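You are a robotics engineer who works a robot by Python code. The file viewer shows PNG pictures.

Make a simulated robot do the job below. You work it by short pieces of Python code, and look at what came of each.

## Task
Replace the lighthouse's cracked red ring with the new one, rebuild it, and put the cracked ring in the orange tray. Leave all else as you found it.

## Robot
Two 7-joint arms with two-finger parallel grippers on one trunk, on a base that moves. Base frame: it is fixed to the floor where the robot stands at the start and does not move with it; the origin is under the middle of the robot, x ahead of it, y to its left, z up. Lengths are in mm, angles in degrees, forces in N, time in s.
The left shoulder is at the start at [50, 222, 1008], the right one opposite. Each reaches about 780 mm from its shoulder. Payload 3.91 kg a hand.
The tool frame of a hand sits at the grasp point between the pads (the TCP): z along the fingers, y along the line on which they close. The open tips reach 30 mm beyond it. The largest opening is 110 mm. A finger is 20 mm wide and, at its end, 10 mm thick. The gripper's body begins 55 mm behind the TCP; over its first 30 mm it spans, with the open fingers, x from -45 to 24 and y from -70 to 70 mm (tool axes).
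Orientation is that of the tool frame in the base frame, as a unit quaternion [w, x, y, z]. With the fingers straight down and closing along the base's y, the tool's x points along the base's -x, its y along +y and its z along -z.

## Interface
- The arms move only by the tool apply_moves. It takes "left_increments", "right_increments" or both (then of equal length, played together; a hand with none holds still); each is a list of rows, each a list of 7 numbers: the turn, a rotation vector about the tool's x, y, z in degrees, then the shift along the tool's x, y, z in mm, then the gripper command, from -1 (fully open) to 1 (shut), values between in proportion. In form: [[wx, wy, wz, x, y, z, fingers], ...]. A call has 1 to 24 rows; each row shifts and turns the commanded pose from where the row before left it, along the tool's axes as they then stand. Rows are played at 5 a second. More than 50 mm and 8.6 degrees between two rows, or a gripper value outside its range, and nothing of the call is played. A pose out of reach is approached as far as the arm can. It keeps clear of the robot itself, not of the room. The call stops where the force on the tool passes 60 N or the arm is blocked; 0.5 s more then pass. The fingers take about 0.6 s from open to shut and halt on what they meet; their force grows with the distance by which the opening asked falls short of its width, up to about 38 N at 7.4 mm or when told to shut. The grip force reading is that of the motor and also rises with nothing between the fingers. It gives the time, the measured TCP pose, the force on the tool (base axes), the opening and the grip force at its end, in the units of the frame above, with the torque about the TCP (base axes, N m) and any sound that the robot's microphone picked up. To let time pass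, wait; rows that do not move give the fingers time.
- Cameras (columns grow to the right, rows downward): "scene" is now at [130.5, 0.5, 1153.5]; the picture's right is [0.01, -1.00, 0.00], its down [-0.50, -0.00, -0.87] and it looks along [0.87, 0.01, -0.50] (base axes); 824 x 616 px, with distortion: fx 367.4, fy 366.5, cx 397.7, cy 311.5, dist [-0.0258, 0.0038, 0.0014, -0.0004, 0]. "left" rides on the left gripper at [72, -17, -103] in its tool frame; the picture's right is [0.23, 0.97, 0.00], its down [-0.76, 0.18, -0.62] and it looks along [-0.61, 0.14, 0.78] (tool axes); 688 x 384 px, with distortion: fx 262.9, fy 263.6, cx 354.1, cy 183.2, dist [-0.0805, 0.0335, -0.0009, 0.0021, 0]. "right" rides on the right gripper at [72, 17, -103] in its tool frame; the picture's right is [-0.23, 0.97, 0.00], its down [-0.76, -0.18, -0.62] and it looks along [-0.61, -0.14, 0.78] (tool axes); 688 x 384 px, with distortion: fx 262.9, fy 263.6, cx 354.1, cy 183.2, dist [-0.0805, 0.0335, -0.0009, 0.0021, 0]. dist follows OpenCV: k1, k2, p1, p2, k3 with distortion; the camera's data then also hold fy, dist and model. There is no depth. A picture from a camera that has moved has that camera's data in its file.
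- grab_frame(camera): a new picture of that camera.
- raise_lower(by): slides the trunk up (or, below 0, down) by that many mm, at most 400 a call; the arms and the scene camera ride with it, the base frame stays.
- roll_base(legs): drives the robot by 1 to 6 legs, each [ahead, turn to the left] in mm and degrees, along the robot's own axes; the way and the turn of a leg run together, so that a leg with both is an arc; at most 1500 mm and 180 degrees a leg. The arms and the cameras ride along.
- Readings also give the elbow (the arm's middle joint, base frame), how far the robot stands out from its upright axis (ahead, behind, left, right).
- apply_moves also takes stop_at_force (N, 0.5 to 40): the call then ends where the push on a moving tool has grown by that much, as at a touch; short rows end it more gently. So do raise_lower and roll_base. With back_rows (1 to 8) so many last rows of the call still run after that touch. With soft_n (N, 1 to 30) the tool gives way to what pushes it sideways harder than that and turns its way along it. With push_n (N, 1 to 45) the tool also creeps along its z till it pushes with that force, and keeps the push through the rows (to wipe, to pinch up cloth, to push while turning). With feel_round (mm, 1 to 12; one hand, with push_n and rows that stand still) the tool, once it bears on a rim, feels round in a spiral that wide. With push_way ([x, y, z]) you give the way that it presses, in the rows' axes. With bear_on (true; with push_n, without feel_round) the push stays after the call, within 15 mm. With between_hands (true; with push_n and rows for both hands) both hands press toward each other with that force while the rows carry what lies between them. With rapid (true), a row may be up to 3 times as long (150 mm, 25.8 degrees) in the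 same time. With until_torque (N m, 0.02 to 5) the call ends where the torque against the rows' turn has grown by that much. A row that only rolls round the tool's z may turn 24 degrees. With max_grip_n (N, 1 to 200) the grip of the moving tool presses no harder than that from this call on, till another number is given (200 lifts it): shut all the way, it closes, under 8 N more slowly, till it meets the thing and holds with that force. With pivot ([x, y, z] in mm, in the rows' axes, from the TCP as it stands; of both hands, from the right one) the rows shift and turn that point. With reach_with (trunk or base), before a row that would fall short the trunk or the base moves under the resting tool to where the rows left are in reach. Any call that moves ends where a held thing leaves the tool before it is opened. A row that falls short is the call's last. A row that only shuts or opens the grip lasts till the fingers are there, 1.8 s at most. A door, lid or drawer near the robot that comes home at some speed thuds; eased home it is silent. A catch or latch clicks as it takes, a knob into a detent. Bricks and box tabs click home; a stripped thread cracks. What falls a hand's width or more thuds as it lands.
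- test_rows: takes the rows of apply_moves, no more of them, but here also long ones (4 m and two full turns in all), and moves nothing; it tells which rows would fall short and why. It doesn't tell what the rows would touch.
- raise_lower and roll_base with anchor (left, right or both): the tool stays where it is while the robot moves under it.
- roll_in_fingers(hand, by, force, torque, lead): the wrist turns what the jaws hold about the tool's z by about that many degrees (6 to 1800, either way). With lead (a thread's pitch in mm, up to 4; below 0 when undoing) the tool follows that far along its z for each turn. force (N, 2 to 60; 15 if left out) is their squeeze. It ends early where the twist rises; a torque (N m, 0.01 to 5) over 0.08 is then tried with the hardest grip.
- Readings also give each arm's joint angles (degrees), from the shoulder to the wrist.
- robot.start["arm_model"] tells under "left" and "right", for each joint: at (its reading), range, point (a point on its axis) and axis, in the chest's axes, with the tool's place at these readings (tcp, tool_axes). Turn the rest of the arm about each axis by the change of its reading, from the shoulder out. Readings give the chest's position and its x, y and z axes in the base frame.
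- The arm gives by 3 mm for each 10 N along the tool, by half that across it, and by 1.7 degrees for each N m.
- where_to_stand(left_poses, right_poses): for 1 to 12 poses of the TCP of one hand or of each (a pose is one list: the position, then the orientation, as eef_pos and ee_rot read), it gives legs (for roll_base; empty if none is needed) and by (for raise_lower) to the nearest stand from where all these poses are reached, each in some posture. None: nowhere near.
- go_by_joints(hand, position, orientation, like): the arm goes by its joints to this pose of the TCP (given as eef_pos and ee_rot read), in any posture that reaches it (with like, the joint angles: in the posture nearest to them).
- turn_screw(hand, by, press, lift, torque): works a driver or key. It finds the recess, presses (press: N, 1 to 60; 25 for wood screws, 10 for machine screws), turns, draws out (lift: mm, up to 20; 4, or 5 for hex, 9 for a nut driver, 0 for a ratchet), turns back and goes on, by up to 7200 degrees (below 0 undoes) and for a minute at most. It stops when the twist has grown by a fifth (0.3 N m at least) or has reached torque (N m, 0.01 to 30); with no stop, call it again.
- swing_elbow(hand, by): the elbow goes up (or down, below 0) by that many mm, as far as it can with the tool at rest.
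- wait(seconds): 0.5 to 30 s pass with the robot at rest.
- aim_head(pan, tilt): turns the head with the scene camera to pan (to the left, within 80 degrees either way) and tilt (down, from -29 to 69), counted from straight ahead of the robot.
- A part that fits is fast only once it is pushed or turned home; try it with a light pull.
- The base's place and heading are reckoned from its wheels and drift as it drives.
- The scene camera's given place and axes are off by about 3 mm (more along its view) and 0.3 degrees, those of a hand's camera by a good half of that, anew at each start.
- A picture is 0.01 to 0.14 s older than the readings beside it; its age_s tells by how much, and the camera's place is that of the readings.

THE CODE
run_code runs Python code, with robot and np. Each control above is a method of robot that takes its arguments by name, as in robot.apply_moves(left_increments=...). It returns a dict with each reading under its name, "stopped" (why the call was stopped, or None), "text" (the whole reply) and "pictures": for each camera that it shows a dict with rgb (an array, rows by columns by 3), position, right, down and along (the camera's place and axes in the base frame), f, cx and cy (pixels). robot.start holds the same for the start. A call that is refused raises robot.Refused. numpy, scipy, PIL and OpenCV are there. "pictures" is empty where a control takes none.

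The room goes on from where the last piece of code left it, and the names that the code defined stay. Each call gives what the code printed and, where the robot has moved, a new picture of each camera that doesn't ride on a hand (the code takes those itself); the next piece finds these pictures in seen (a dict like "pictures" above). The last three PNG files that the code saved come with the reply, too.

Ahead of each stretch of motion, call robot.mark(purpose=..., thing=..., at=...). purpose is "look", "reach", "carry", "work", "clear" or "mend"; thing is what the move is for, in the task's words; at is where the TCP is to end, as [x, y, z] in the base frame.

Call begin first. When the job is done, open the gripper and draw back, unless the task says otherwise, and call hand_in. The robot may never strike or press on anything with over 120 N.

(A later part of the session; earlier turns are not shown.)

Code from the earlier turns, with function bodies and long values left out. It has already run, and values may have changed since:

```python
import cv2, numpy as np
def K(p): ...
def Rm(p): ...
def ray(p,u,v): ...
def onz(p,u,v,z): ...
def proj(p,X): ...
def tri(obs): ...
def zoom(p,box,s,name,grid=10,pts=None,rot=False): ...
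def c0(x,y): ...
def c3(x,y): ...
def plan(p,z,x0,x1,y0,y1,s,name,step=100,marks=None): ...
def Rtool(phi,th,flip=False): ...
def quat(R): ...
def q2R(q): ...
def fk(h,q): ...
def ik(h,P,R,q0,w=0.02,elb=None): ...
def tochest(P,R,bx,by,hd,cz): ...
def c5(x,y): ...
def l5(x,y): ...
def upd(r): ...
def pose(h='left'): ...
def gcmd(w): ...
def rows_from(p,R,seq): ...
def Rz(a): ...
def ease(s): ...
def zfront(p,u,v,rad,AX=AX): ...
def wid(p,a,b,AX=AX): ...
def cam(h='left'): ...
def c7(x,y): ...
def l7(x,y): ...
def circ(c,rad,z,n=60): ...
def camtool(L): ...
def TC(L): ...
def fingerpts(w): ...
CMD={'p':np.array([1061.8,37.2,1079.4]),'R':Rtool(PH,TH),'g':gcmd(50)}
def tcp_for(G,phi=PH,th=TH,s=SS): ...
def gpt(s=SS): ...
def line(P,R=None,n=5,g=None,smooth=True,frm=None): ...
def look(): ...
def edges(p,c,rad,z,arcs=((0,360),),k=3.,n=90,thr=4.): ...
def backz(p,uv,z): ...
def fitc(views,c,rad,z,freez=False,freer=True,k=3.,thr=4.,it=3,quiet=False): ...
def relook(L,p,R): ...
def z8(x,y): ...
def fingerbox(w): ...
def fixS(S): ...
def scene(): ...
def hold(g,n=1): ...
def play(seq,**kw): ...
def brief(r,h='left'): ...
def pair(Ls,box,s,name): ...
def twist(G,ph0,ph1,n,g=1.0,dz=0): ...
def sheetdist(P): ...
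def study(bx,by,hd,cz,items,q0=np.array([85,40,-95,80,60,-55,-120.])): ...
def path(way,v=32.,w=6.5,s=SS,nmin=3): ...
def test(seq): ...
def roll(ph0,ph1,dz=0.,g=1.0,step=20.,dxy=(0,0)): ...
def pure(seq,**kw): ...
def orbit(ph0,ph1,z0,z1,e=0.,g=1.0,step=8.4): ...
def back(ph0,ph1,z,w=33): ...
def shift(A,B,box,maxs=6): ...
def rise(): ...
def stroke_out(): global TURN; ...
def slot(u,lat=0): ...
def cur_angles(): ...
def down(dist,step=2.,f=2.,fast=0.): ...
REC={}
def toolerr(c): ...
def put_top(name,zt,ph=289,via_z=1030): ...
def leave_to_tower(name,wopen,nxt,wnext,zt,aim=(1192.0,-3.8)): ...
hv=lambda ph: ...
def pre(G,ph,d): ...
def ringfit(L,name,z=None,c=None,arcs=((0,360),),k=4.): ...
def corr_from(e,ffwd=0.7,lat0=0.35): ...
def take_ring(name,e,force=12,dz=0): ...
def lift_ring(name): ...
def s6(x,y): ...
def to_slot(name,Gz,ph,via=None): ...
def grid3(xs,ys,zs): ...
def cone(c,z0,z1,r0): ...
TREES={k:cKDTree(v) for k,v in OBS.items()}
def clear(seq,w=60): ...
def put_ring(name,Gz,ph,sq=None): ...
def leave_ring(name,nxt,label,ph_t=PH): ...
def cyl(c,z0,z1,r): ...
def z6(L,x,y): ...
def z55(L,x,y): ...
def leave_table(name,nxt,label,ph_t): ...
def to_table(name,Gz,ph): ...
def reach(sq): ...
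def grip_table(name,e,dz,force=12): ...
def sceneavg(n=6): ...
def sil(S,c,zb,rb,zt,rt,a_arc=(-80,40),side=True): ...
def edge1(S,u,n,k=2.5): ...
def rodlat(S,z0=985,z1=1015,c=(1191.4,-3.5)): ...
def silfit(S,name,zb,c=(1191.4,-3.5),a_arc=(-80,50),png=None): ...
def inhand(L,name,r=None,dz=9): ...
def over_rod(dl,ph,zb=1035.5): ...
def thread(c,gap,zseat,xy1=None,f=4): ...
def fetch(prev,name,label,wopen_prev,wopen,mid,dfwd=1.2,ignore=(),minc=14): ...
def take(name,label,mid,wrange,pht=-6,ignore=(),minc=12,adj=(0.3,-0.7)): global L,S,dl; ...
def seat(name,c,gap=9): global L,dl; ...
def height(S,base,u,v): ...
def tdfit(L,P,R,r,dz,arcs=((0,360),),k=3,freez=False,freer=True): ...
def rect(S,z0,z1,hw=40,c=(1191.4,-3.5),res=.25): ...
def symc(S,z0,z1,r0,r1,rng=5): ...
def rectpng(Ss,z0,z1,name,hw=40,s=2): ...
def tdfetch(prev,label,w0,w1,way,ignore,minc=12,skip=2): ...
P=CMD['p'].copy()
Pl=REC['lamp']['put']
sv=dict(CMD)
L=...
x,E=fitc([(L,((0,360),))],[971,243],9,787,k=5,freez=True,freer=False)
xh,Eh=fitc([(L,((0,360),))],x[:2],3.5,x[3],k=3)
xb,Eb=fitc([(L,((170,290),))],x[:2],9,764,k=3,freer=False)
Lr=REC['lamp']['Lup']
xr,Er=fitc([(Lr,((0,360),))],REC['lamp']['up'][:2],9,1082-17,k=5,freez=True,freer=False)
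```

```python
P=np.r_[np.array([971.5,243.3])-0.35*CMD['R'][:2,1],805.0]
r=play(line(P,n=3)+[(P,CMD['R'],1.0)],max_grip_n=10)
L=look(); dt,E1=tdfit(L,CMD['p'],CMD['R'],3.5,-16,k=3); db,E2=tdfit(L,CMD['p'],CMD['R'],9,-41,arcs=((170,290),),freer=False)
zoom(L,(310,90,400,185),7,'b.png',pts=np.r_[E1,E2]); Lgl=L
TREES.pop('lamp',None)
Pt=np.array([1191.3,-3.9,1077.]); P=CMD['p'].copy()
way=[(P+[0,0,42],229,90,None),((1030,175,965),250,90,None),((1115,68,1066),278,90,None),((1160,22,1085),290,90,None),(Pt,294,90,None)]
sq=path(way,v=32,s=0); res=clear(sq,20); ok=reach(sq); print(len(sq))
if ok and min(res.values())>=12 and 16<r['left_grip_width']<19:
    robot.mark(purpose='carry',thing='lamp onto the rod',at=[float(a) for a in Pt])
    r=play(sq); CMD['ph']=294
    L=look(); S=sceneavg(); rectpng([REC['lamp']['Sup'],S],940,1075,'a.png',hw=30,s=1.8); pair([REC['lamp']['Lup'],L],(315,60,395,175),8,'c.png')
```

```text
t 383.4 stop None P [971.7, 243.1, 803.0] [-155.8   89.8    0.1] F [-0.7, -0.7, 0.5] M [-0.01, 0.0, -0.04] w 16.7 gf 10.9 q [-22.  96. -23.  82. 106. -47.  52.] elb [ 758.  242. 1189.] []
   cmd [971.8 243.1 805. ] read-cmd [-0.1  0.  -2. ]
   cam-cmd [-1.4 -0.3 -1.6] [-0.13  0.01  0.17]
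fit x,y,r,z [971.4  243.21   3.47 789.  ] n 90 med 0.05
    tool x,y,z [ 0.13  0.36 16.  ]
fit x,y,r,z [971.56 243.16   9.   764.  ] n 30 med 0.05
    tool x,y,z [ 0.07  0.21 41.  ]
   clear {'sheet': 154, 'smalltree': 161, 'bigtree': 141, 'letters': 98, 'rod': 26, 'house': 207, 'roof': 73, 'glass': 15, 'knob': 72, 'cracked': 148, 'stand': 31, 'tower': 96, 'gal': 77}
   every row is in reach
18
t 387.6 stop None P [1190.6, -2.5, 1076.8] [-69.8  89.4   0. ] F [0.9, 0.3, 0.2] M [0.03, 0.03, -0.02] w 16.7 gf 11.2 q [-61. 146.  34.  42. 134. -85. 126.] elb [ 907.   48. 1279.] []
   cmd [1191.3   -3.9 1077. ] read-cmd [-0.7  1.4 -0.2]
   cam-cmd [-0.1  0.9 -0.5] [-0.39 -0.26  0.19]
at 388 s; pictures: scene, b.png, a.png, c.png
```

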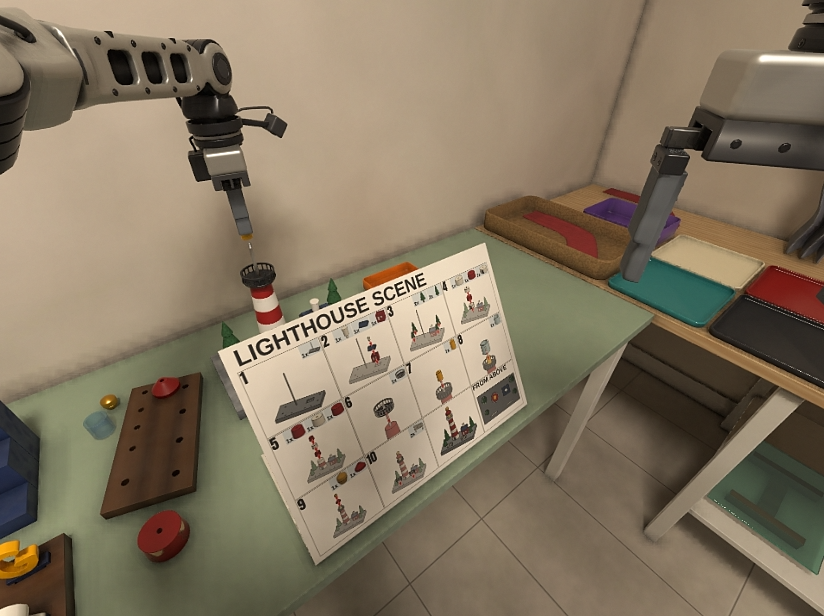

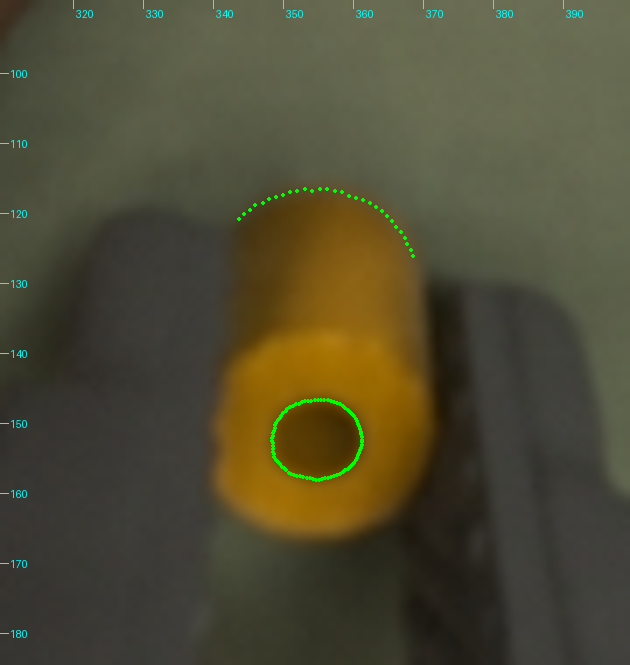

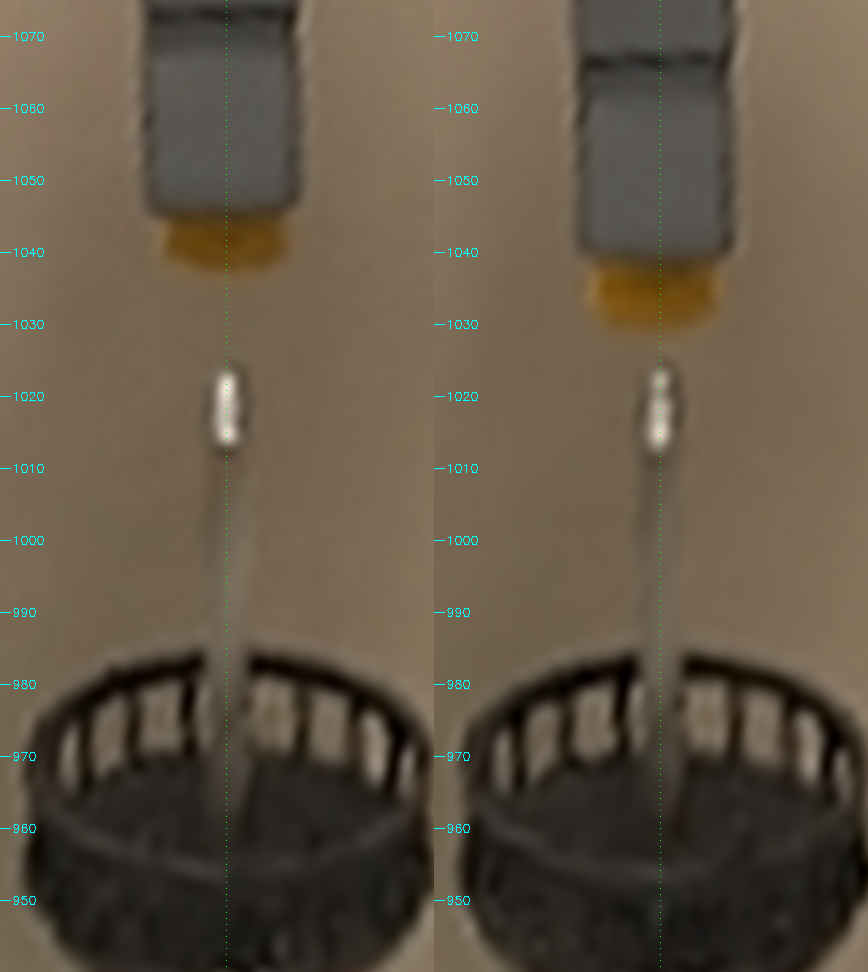

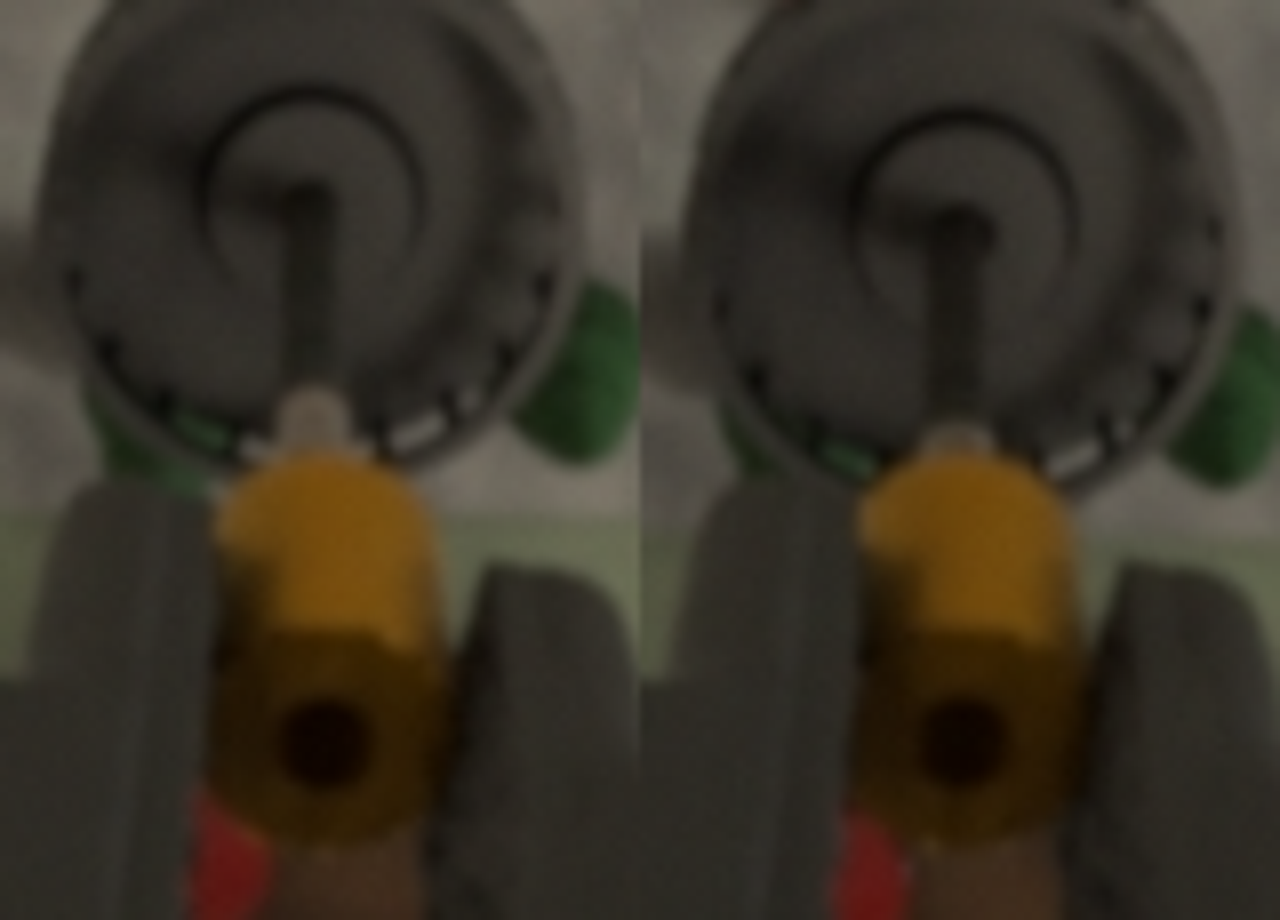

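```python
r=thread([0.9,-1.1],8,1001.5,xy1=np.array([1192.2,-5.5]),f=5)
L=look(); S=sceneavg(); rectpng([REC['lamp']['Sgrip'],S],940,1045,'a.png',hw=30,s=1.8); pair([REC['lamp']['Lgrip'],L],(305,70,405,215),6,'c.png')
```

```text
t 391.2 stop stopped in row 12 (left hand): the force on the tool changed by as much as was asked; the commanded pose now lies on the row's line, as far along as the tool got P [1191.1, -4.1, 1028.0] [57.  89.9 -0.1] F [0.7, 2.9, -0.4] M [0.04, 0.01, 0.0] w 16.7 gf 10.5 q [-65. 144.  34.  46. 133. -79. 128.] elb [ 912.   52. 1261.] []
   STOPPED cmd [1192.2   -5.3 1028.8]
   cam-cmd [-0.7  0.9  0.8] [ 0.15 -0.26  0.04]
at 391 s; pictures: scene, a.png, c.png
```

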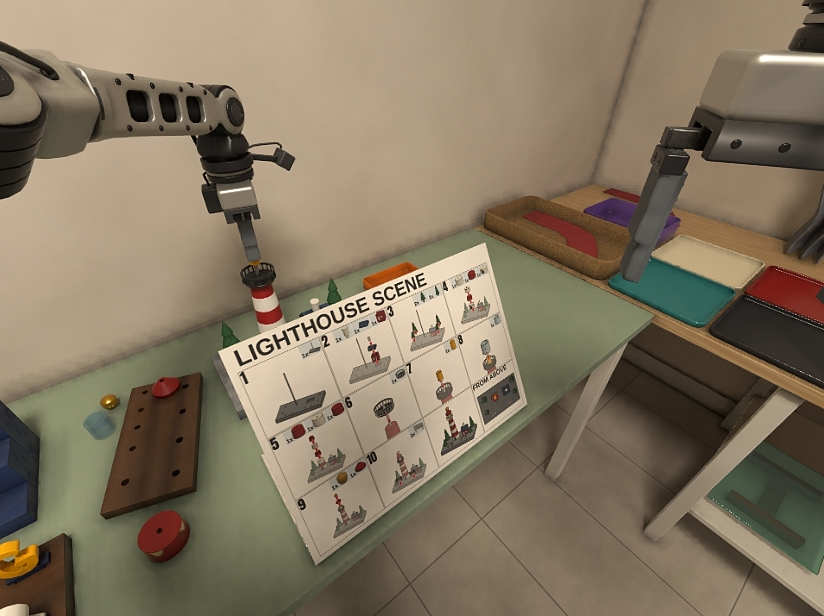

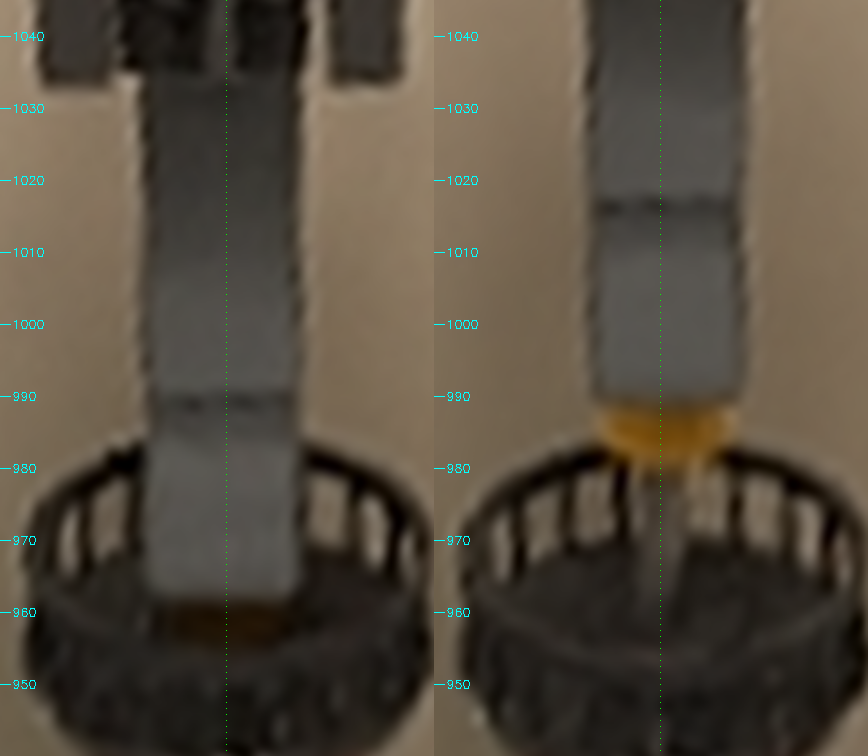

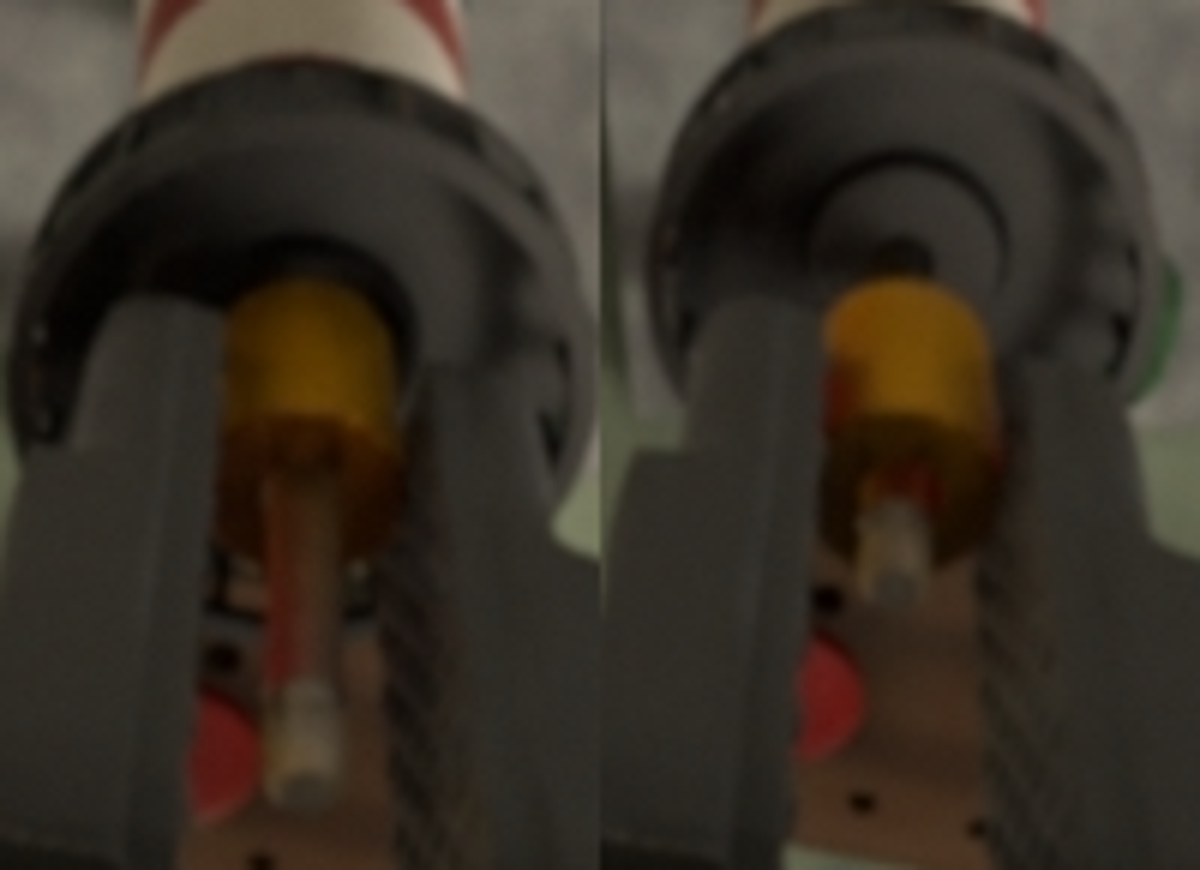

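```python
P0=CMD['p']+[0.2,1.2,0]; R0=CMD['R']
sq=[(P0+[0,0,-d],R0,1.0) for d in (2,6,12,18,22,24,26,28,30,32,34)]
r=play(sq,stop_at_force=5)
L=look(); S=sceneavg(); rectpng([REC['lamp']['Sgrip'],S],940,1045,'a.png',hw=30,s=1.8); pair([REC['lamp']['Lgrip'],L],(305,70,405,215),6,'c.png')
```

```text
t 393.8 stop stopped in row 10 (left hand): the force on the tool changed by as much as was asked; the commanded pose now lies on the row's line, as far along as the tool got P [1191.8, -4.9, 1004.6] [57.  89.9 -0.1] F [-0.3, 0.9, 0.2] M [0.0, -0.02, 0.0] w 16.7 gf 10.8 q [-67. 145.  31.  46. 136. -75. 127.] elb [ 914.   47. 1256.] []
   STOPPED cmd [1192.4   -4.1 1004.5]
   cam-cmd [-0.5 -0.3 -0.1] [ 0.19 -0.2   0.08]
at 394 s; pictures: scene, a.png, c.png
```

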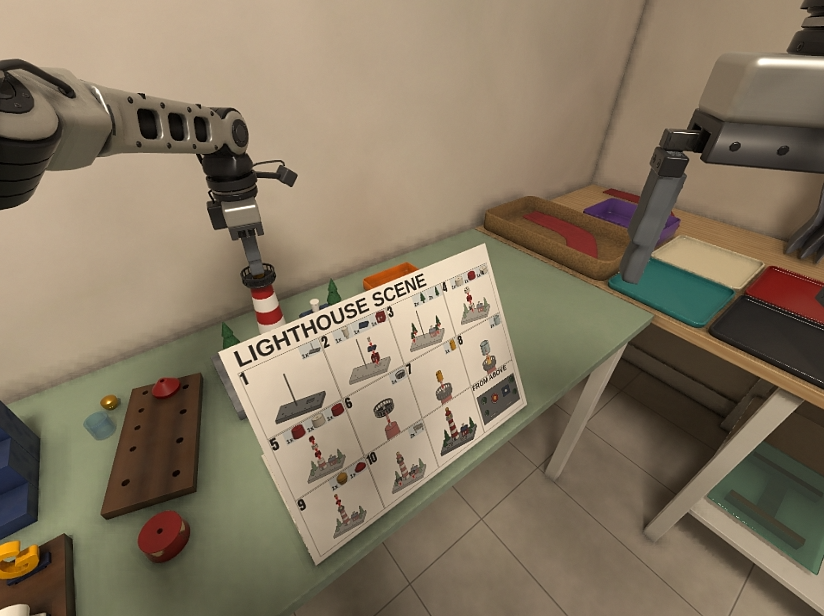

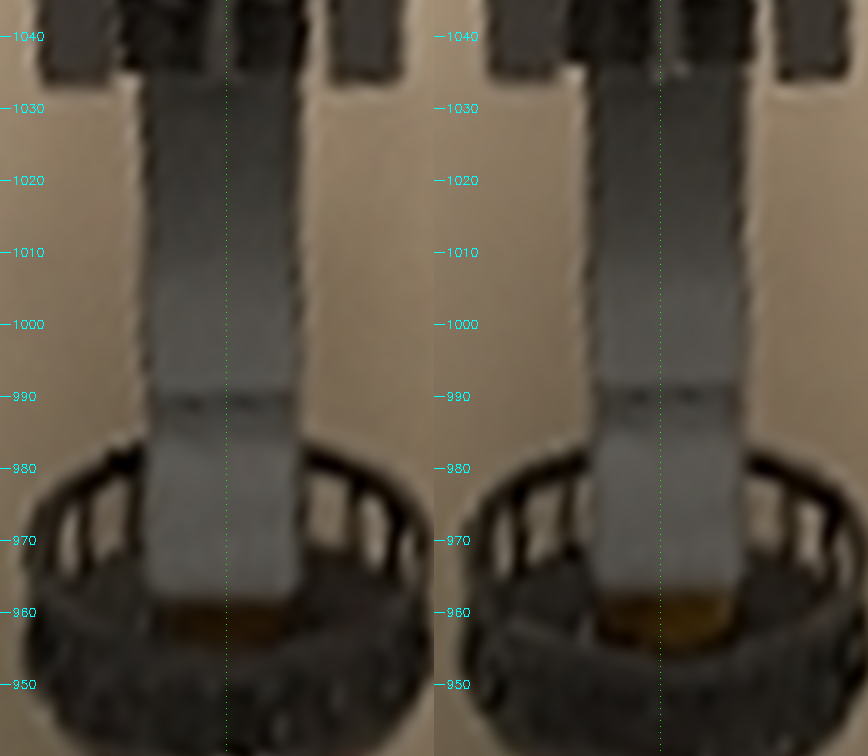

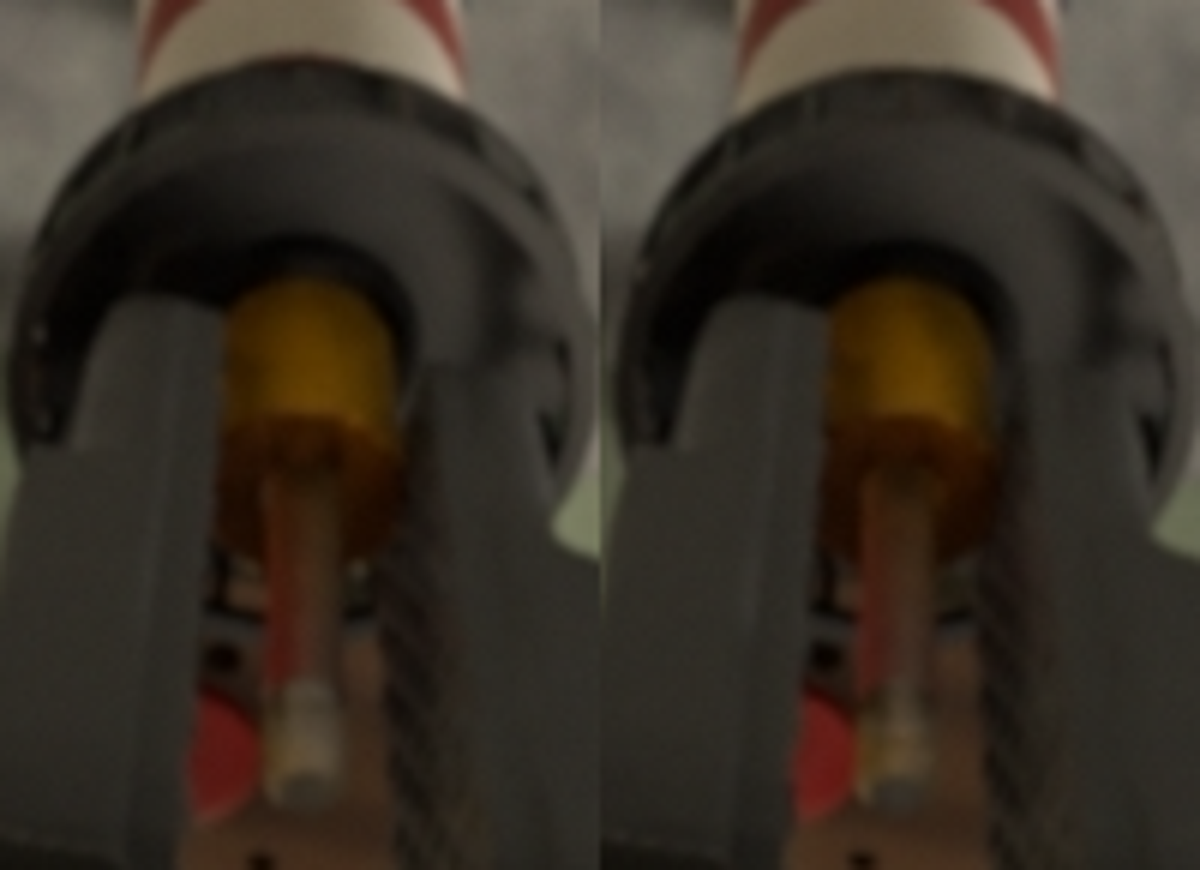

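```python
P=CMD['p'].copy(); Pg=REC['glass']['put']
L=tdfetch('lamp, seated','glass',30,46,[(P+[0,0,28],294,30),(P+[-22,48,46],294,34),((1090,165,985),291,46),((1025,250,890),289,46),(Pg+[0,0,34],289,46)],ignore=('gal','glass','rod','tower'))
if L is not None:
    x,E=fitc([(L,((0,360),))],Pg[:2],17,795,k=4,freez=True,freer=False)
    zoom(L,(270,50,440,200),5,'b.png',pts=E[0])
```

```text
clear {'sheet': 162, 'smalltree': 153, 'bigtree': 120, 'letters': 135, 'rod': 22, 'house': 141, 'roof': 68, 'glass': 21, 'knob': 27, 'cracked': 191, 'stand': 49, 'tower': 29, 'gal': 10}
   every row is in reach
17 rows
t 394.6 stop None P [1191.5, -2.3, 1003.6] [57.  89.9 -0.1] F [0.2, 0.2, -0.3] M [-0.01, 0.01, -0.02] w 29.7 gf 0.1 q [-67. 145.  31.  46. 136. -75. 127.] elb [ 916.   46. 1254.] []
   cmd [1192.4   -4.1 1004.5] read-cmd [-0.9  1.8 -0.9]
t 398.4 stop None P [1013.7, 262.1, 841.1] [-62.1  89.7  -0. ] F [0.8, -0.5, -0.3] M [0.03, -0.05, -0.02] w 45.7 gf 0.0 q [-15.  80.   1.  72.  85. -74. 110.] elb [ 740.  246. 1114.] []
   cmd [1015.3  260.6  843. ] read-cmd [-1.6  1.5 -1.9]
   cam-cmd [-1.7 -0.1 -1.9] [-0.1  -0.14  0.07]
fit x,y,r,z [1017.65  260.86   17.    797.31] n 82 med 0.09
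at 398 s; pictures: scene, b.png
```

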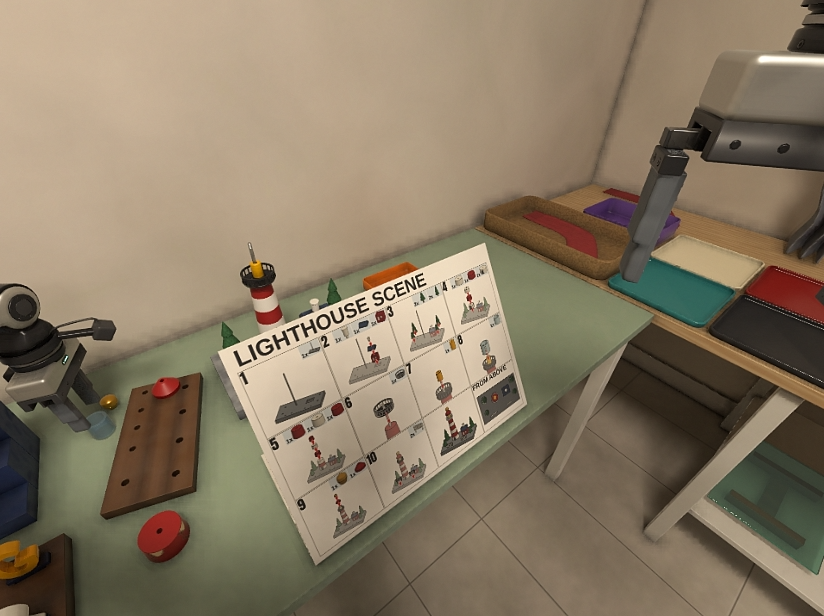

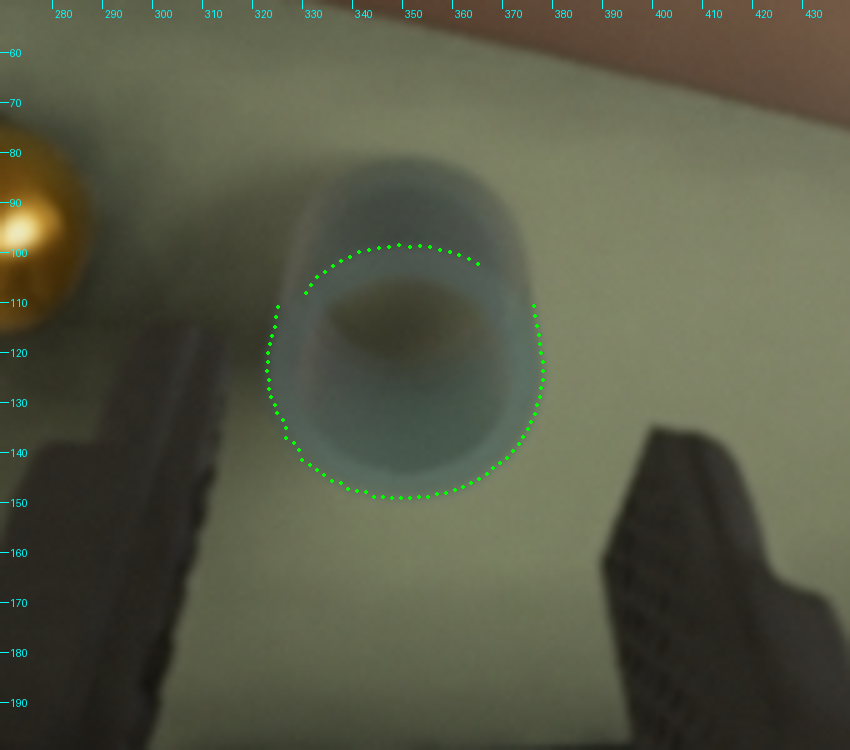

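```python
xb,Eb=fitc([(L,((235,340),))],x[:2],17,763,k=3,freer=False)
c=(x[:2]+xb[:2])/2
P=np.r_[c-0.35*CMD['R'][:2,1],811.0]
r=play(line(P,n=3)+[(P,CMD['R'],1.0)],max_grip_n=10)
L=look(); dt,E1=tdfit(L,CMD['p'],CMD['R'],17,-15,k=4,arcs=((60,160),(245,335)),freez=True,freer=False); db,E2=tdfit(L,CMD['p'],CMD['R'],17,-48,arcs=((245,335),),freer=False)
zoom(L,(300,80,410,195),7,'b.png',pts=np.r_[E1,E2]); Lgg=L
TREES.pop('glass',None)
Pt=np.array([1191.9,-4.2,1084.]); P=CMD['p'].copy()
way=[(P+[0,0,45],289,90,None),((1065,185,975),290,90,None),((1125,72,1074),292,90,None),((1165,22,1091),294,90,None),(Pt,294,90,None)]
sq=path(way,v=32,s=0); res=clear(sq,34); ok=reach(sq); print(len(sq))
if ok and min(res.values())>=10 and 32<r['left_grip_width']<35.5:
    robot.mark(purpose='carry',thing='glass over the lamp',at=[float(a) for a in Pt])
    r=play(sq); CMD['ph']=294
    L=look(); S=sceneavg(); rectpng([REC['glass']['Sup'],S],940,1085,'a.png',hw=30,s=1.7); pair([REC['glass']['Lup'],L],(305,50,405,195),6.5,'c.png')
```

```text
fit x,y,r,z [1017.46  261.05   17.    763.  ] n 27 med 0.07
t 400.7 stop None P [1016.9, 260.8, 808.0] [-62.1  89.7  -0. ] F [-0.2, -0.2, 0.6] M [-0.02, 0.0, -0.01] w 34.0 gf 11.3 q [ -4.  74.  -7.  68.  79. -74. 107.] elb [ 744.  235. 1083.] []
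   cmd [1017.9  261.1  811. ] read-cmd [-1.  -0.3 -3. ]
   cam-cmd [-0.8 -0.9 -3.1] [-0.11 -0.36 -0.01]
fit x,y,r,z [1017.33  261.03   17.    796.87] n 46 med 0.08
    tool x,y,z [-0.15  0.54 14.13]
fit x,y,r,z [1017.21  261.56   17.    763.  ] n 23 med 0.03
    tool x,y,z [-0.68  0.48 48.  ]
   clear {'sheet': 174, 'smalltree': 164, 'bigtree': 139, 'letters': 132, 'rod': 35, 'house': 213, 'roof': 68, 'knob': 12, 'cracked': 179, 'stand': 41, 'tower': 103, 'gal': 84}
   every row is in reach
18
t 404.8 stop None P [1191.1, -2.7, 1084.2] [-59.6  89.7  -0. ] F [0.0, 0.5, -0.7] M [0.02, -0.01, -0.02] w 33.5 gf 10.2 q [  89.   39.  -55.   41.   62. -111.  130.] elb [ 926.   55. 1177.] []
   cmd [1191.9   -4.2 1084. ] read-cmd [-0.8  1.5  0.2]
   cam-cmd [-1.9  1.8  1. ] [-0.04 -0.2  -0.1 ]
at 405 s; pictures: scene, b.png, a.png, c.png
```

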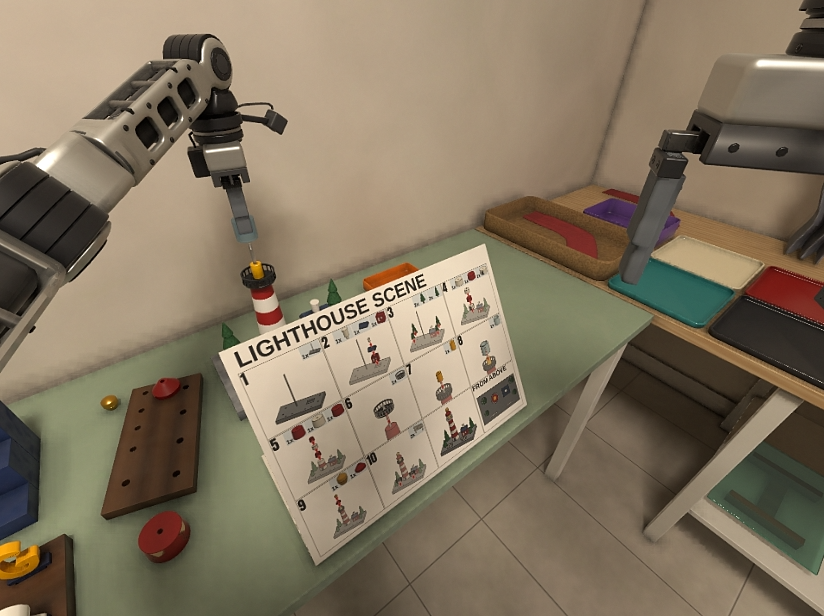

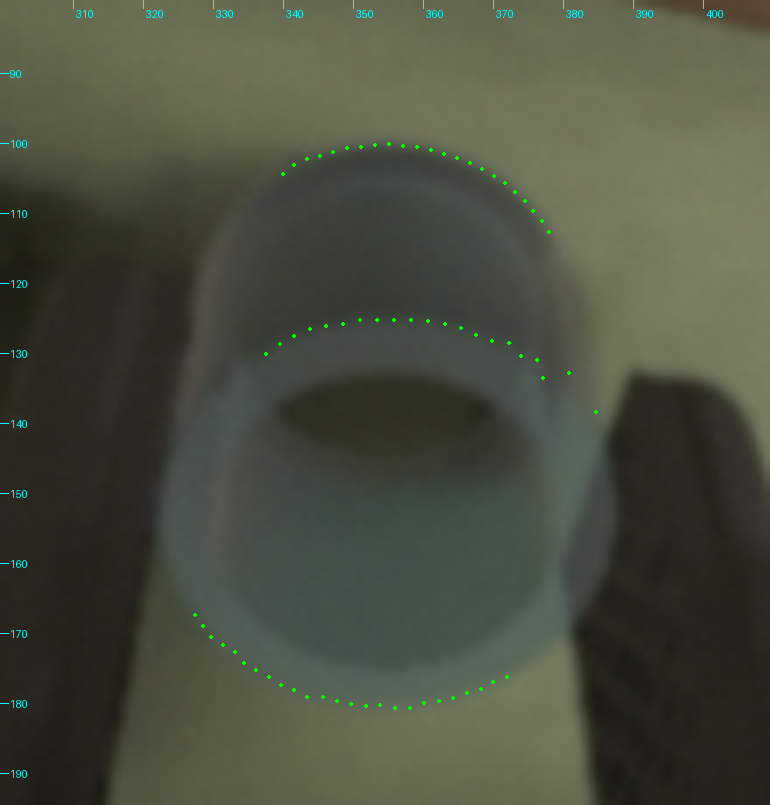

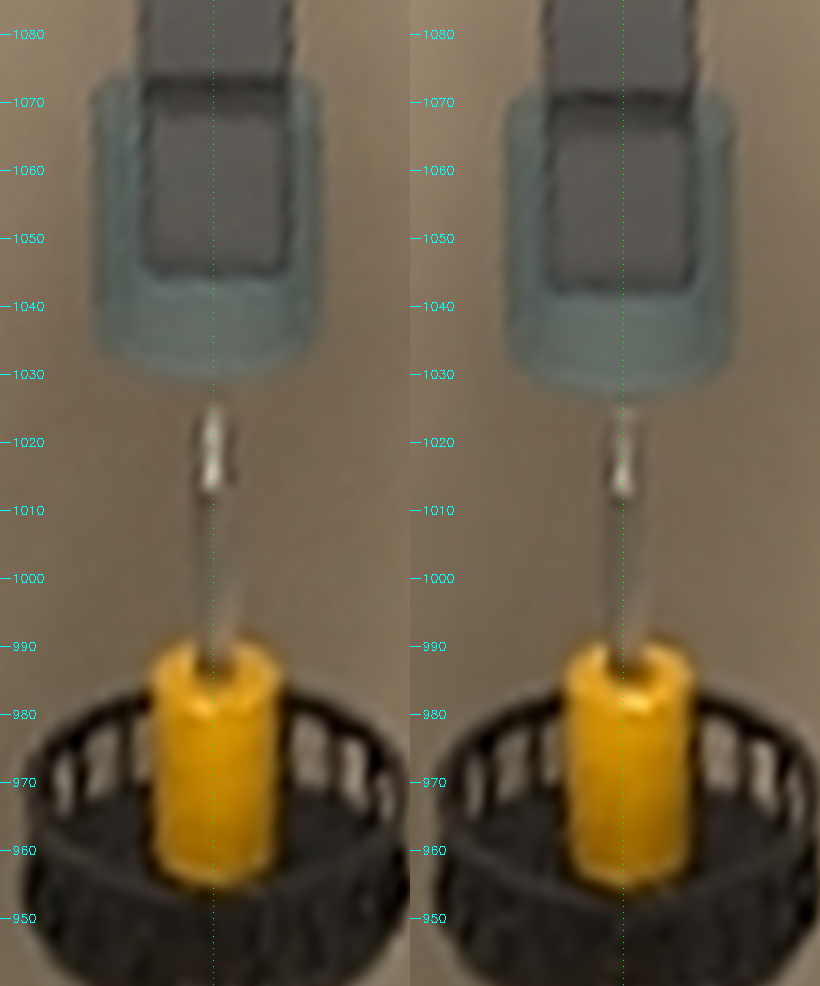

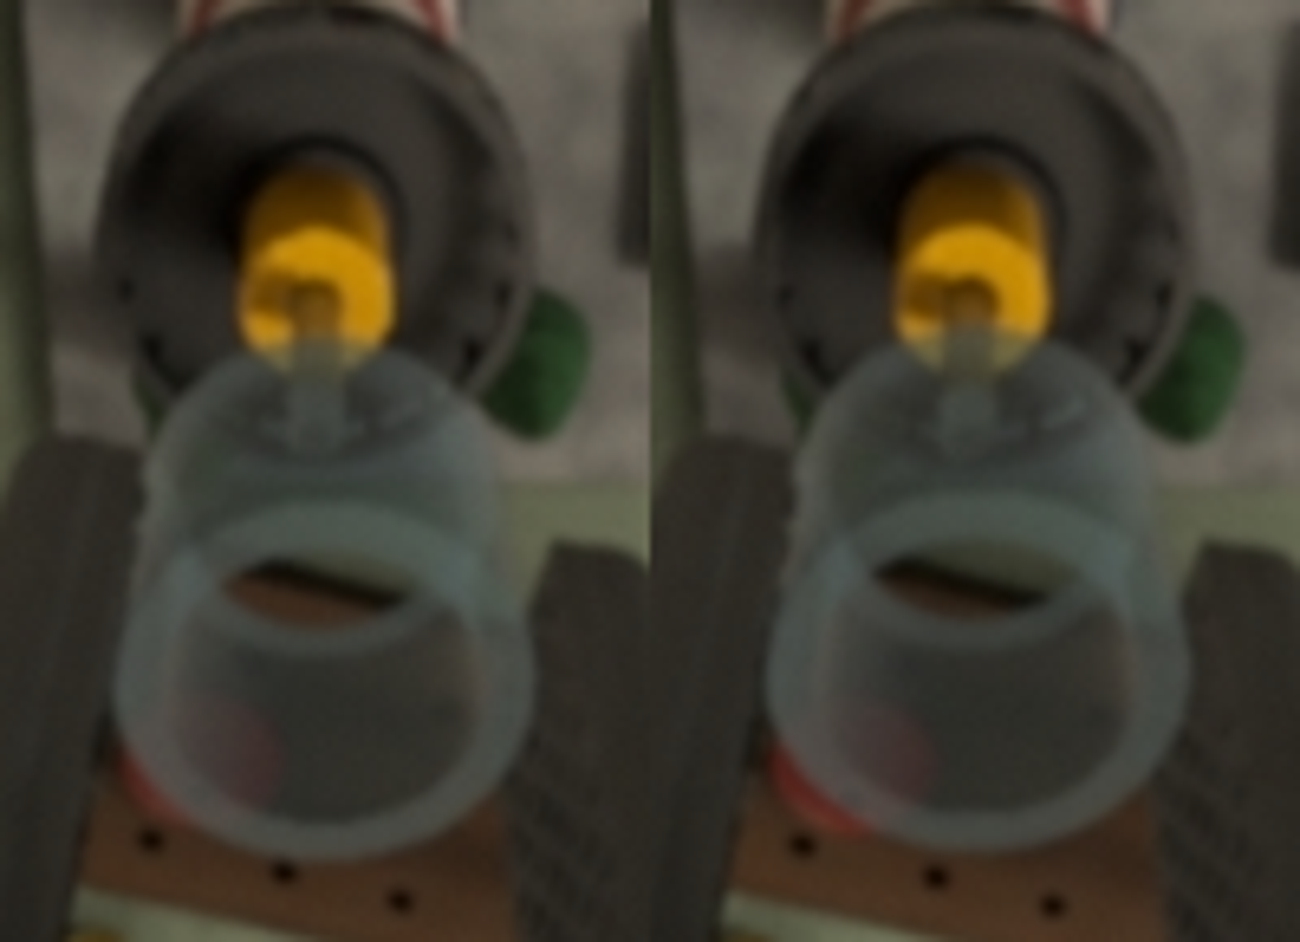

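```python
P1=np.array([1192.2,-4.8,1012.])
r=play(line(P1,n=6,smooth=False),stop_at_force=4)
L=look(); S=sceneavg(); rectpng([REC['glass']['Sgrip'],S],940,1045,'a.png',hw=32,s=1.9); pair([REC['glass']['Lgrip'],L],(300,65,410,215),6,'c.png')
```

```text
t 408.2 stop None P [1191.4, -4.6, 1010.3] [-51.5  89.6  -0.1] F [0.8, -0.1, 0.2] M [-0.01, 0.01, -0.02] w 33.5 gf 10.9 q [  79.   41.  -53.   46.   62. -104.  132.] elb [ 918.   67. 1137.] []
   cmd [1192.2   -4.8 1012. ] read-cmd [-0.8  0.2 -1.7]
   cam-cmd [-1.6 -0.8 -0.1] [-0.09 -0.2  -0.16]
at 408 s; pictures: scene, a.png, c.png
```

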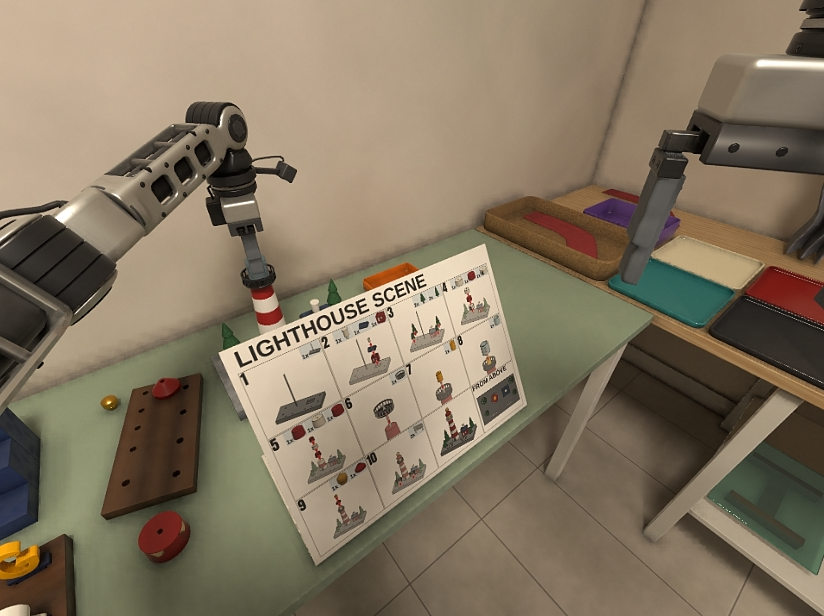

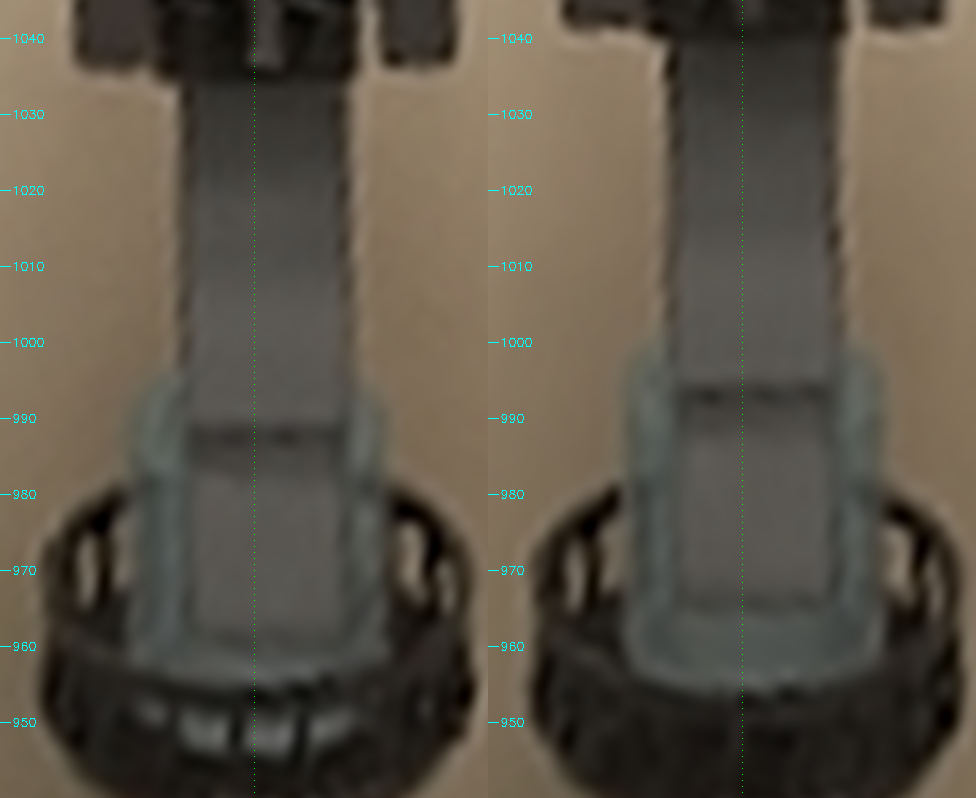

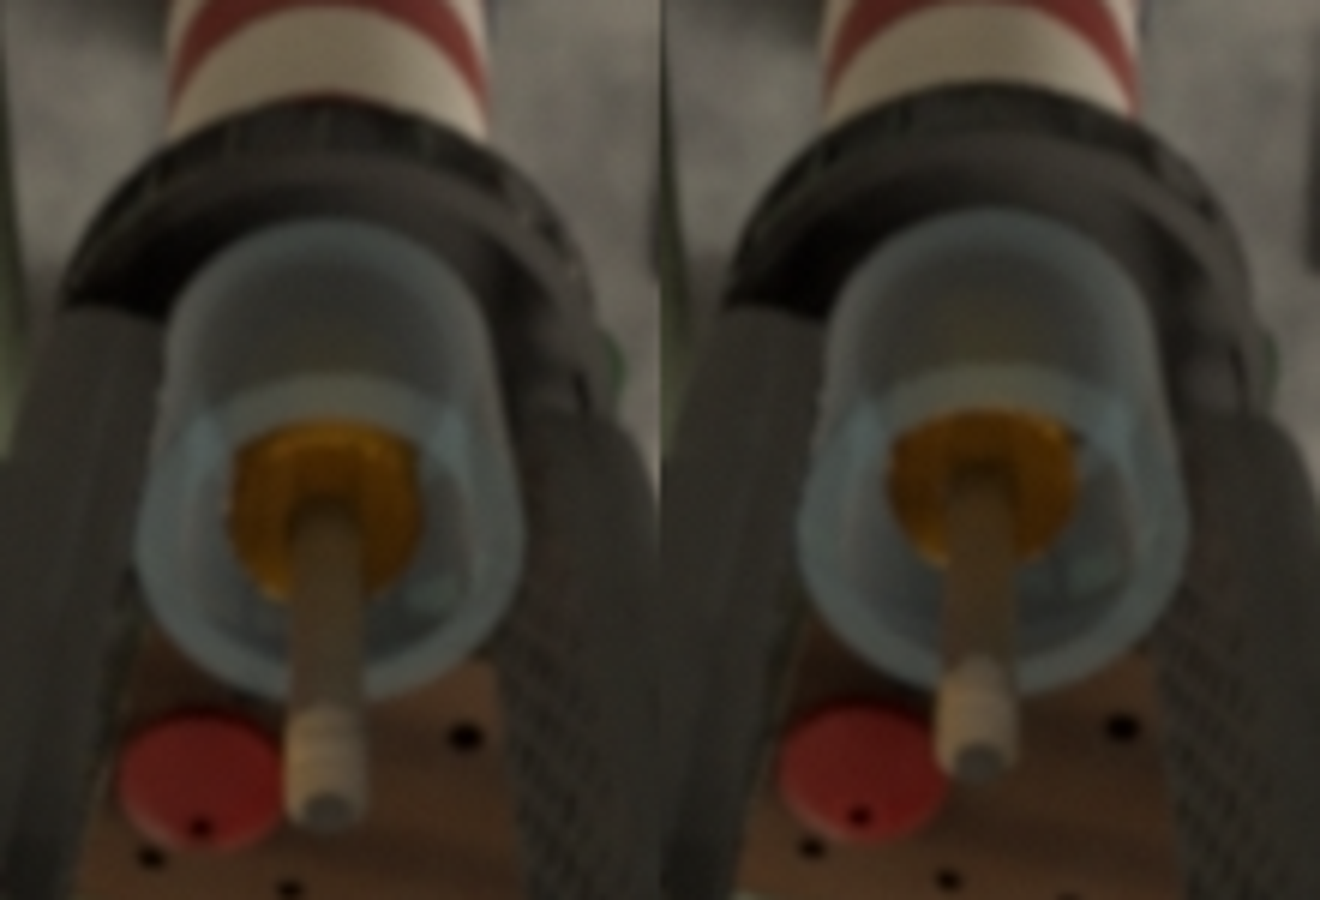

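```python
P0=CMD['p']+[-0.1,0.95,0]; R0=CMD['R']
sq=[(P0+[0,0,-d],R0,1.0) for d in (0.5,2,3.5,5,6.5,8,9.5,11,12.5)]
r=play(sq,stop_at_force=4)
L=look(); S=sceneavg(); rectpng([REC['glass']['Sgrip'],S],940,1045,'a.png',hw=32,s=1.9); pair([REC['glass']['Lgrip'],L],(300,65,410,215),6,'c.png')
```

```text
t 410.2 stop stopped in row 8 (left hand): the force on the tool changed by as much as was asked; the commanded pose now lies on the row's line, as far along as the tool got P [1192.1, -2.6, 1005.0] [-59.6  89.7  -0. ] F [0.5, 0.4, 0.4] M [0.02, -0.04, -0.02] w 33.5 gf 10.1 q [  78.   41.  -52.   46.   62. -104.  132.] elb [ 919.   66. 1133.] []
   STOPPED cmd [1192.1   -3.8 1005.3]
   cam-cmd [-0.2  0.9  0.3] [-0.07 -0.23 -0.14]
at 410 s; pictures: scene, a.png, c.png
```

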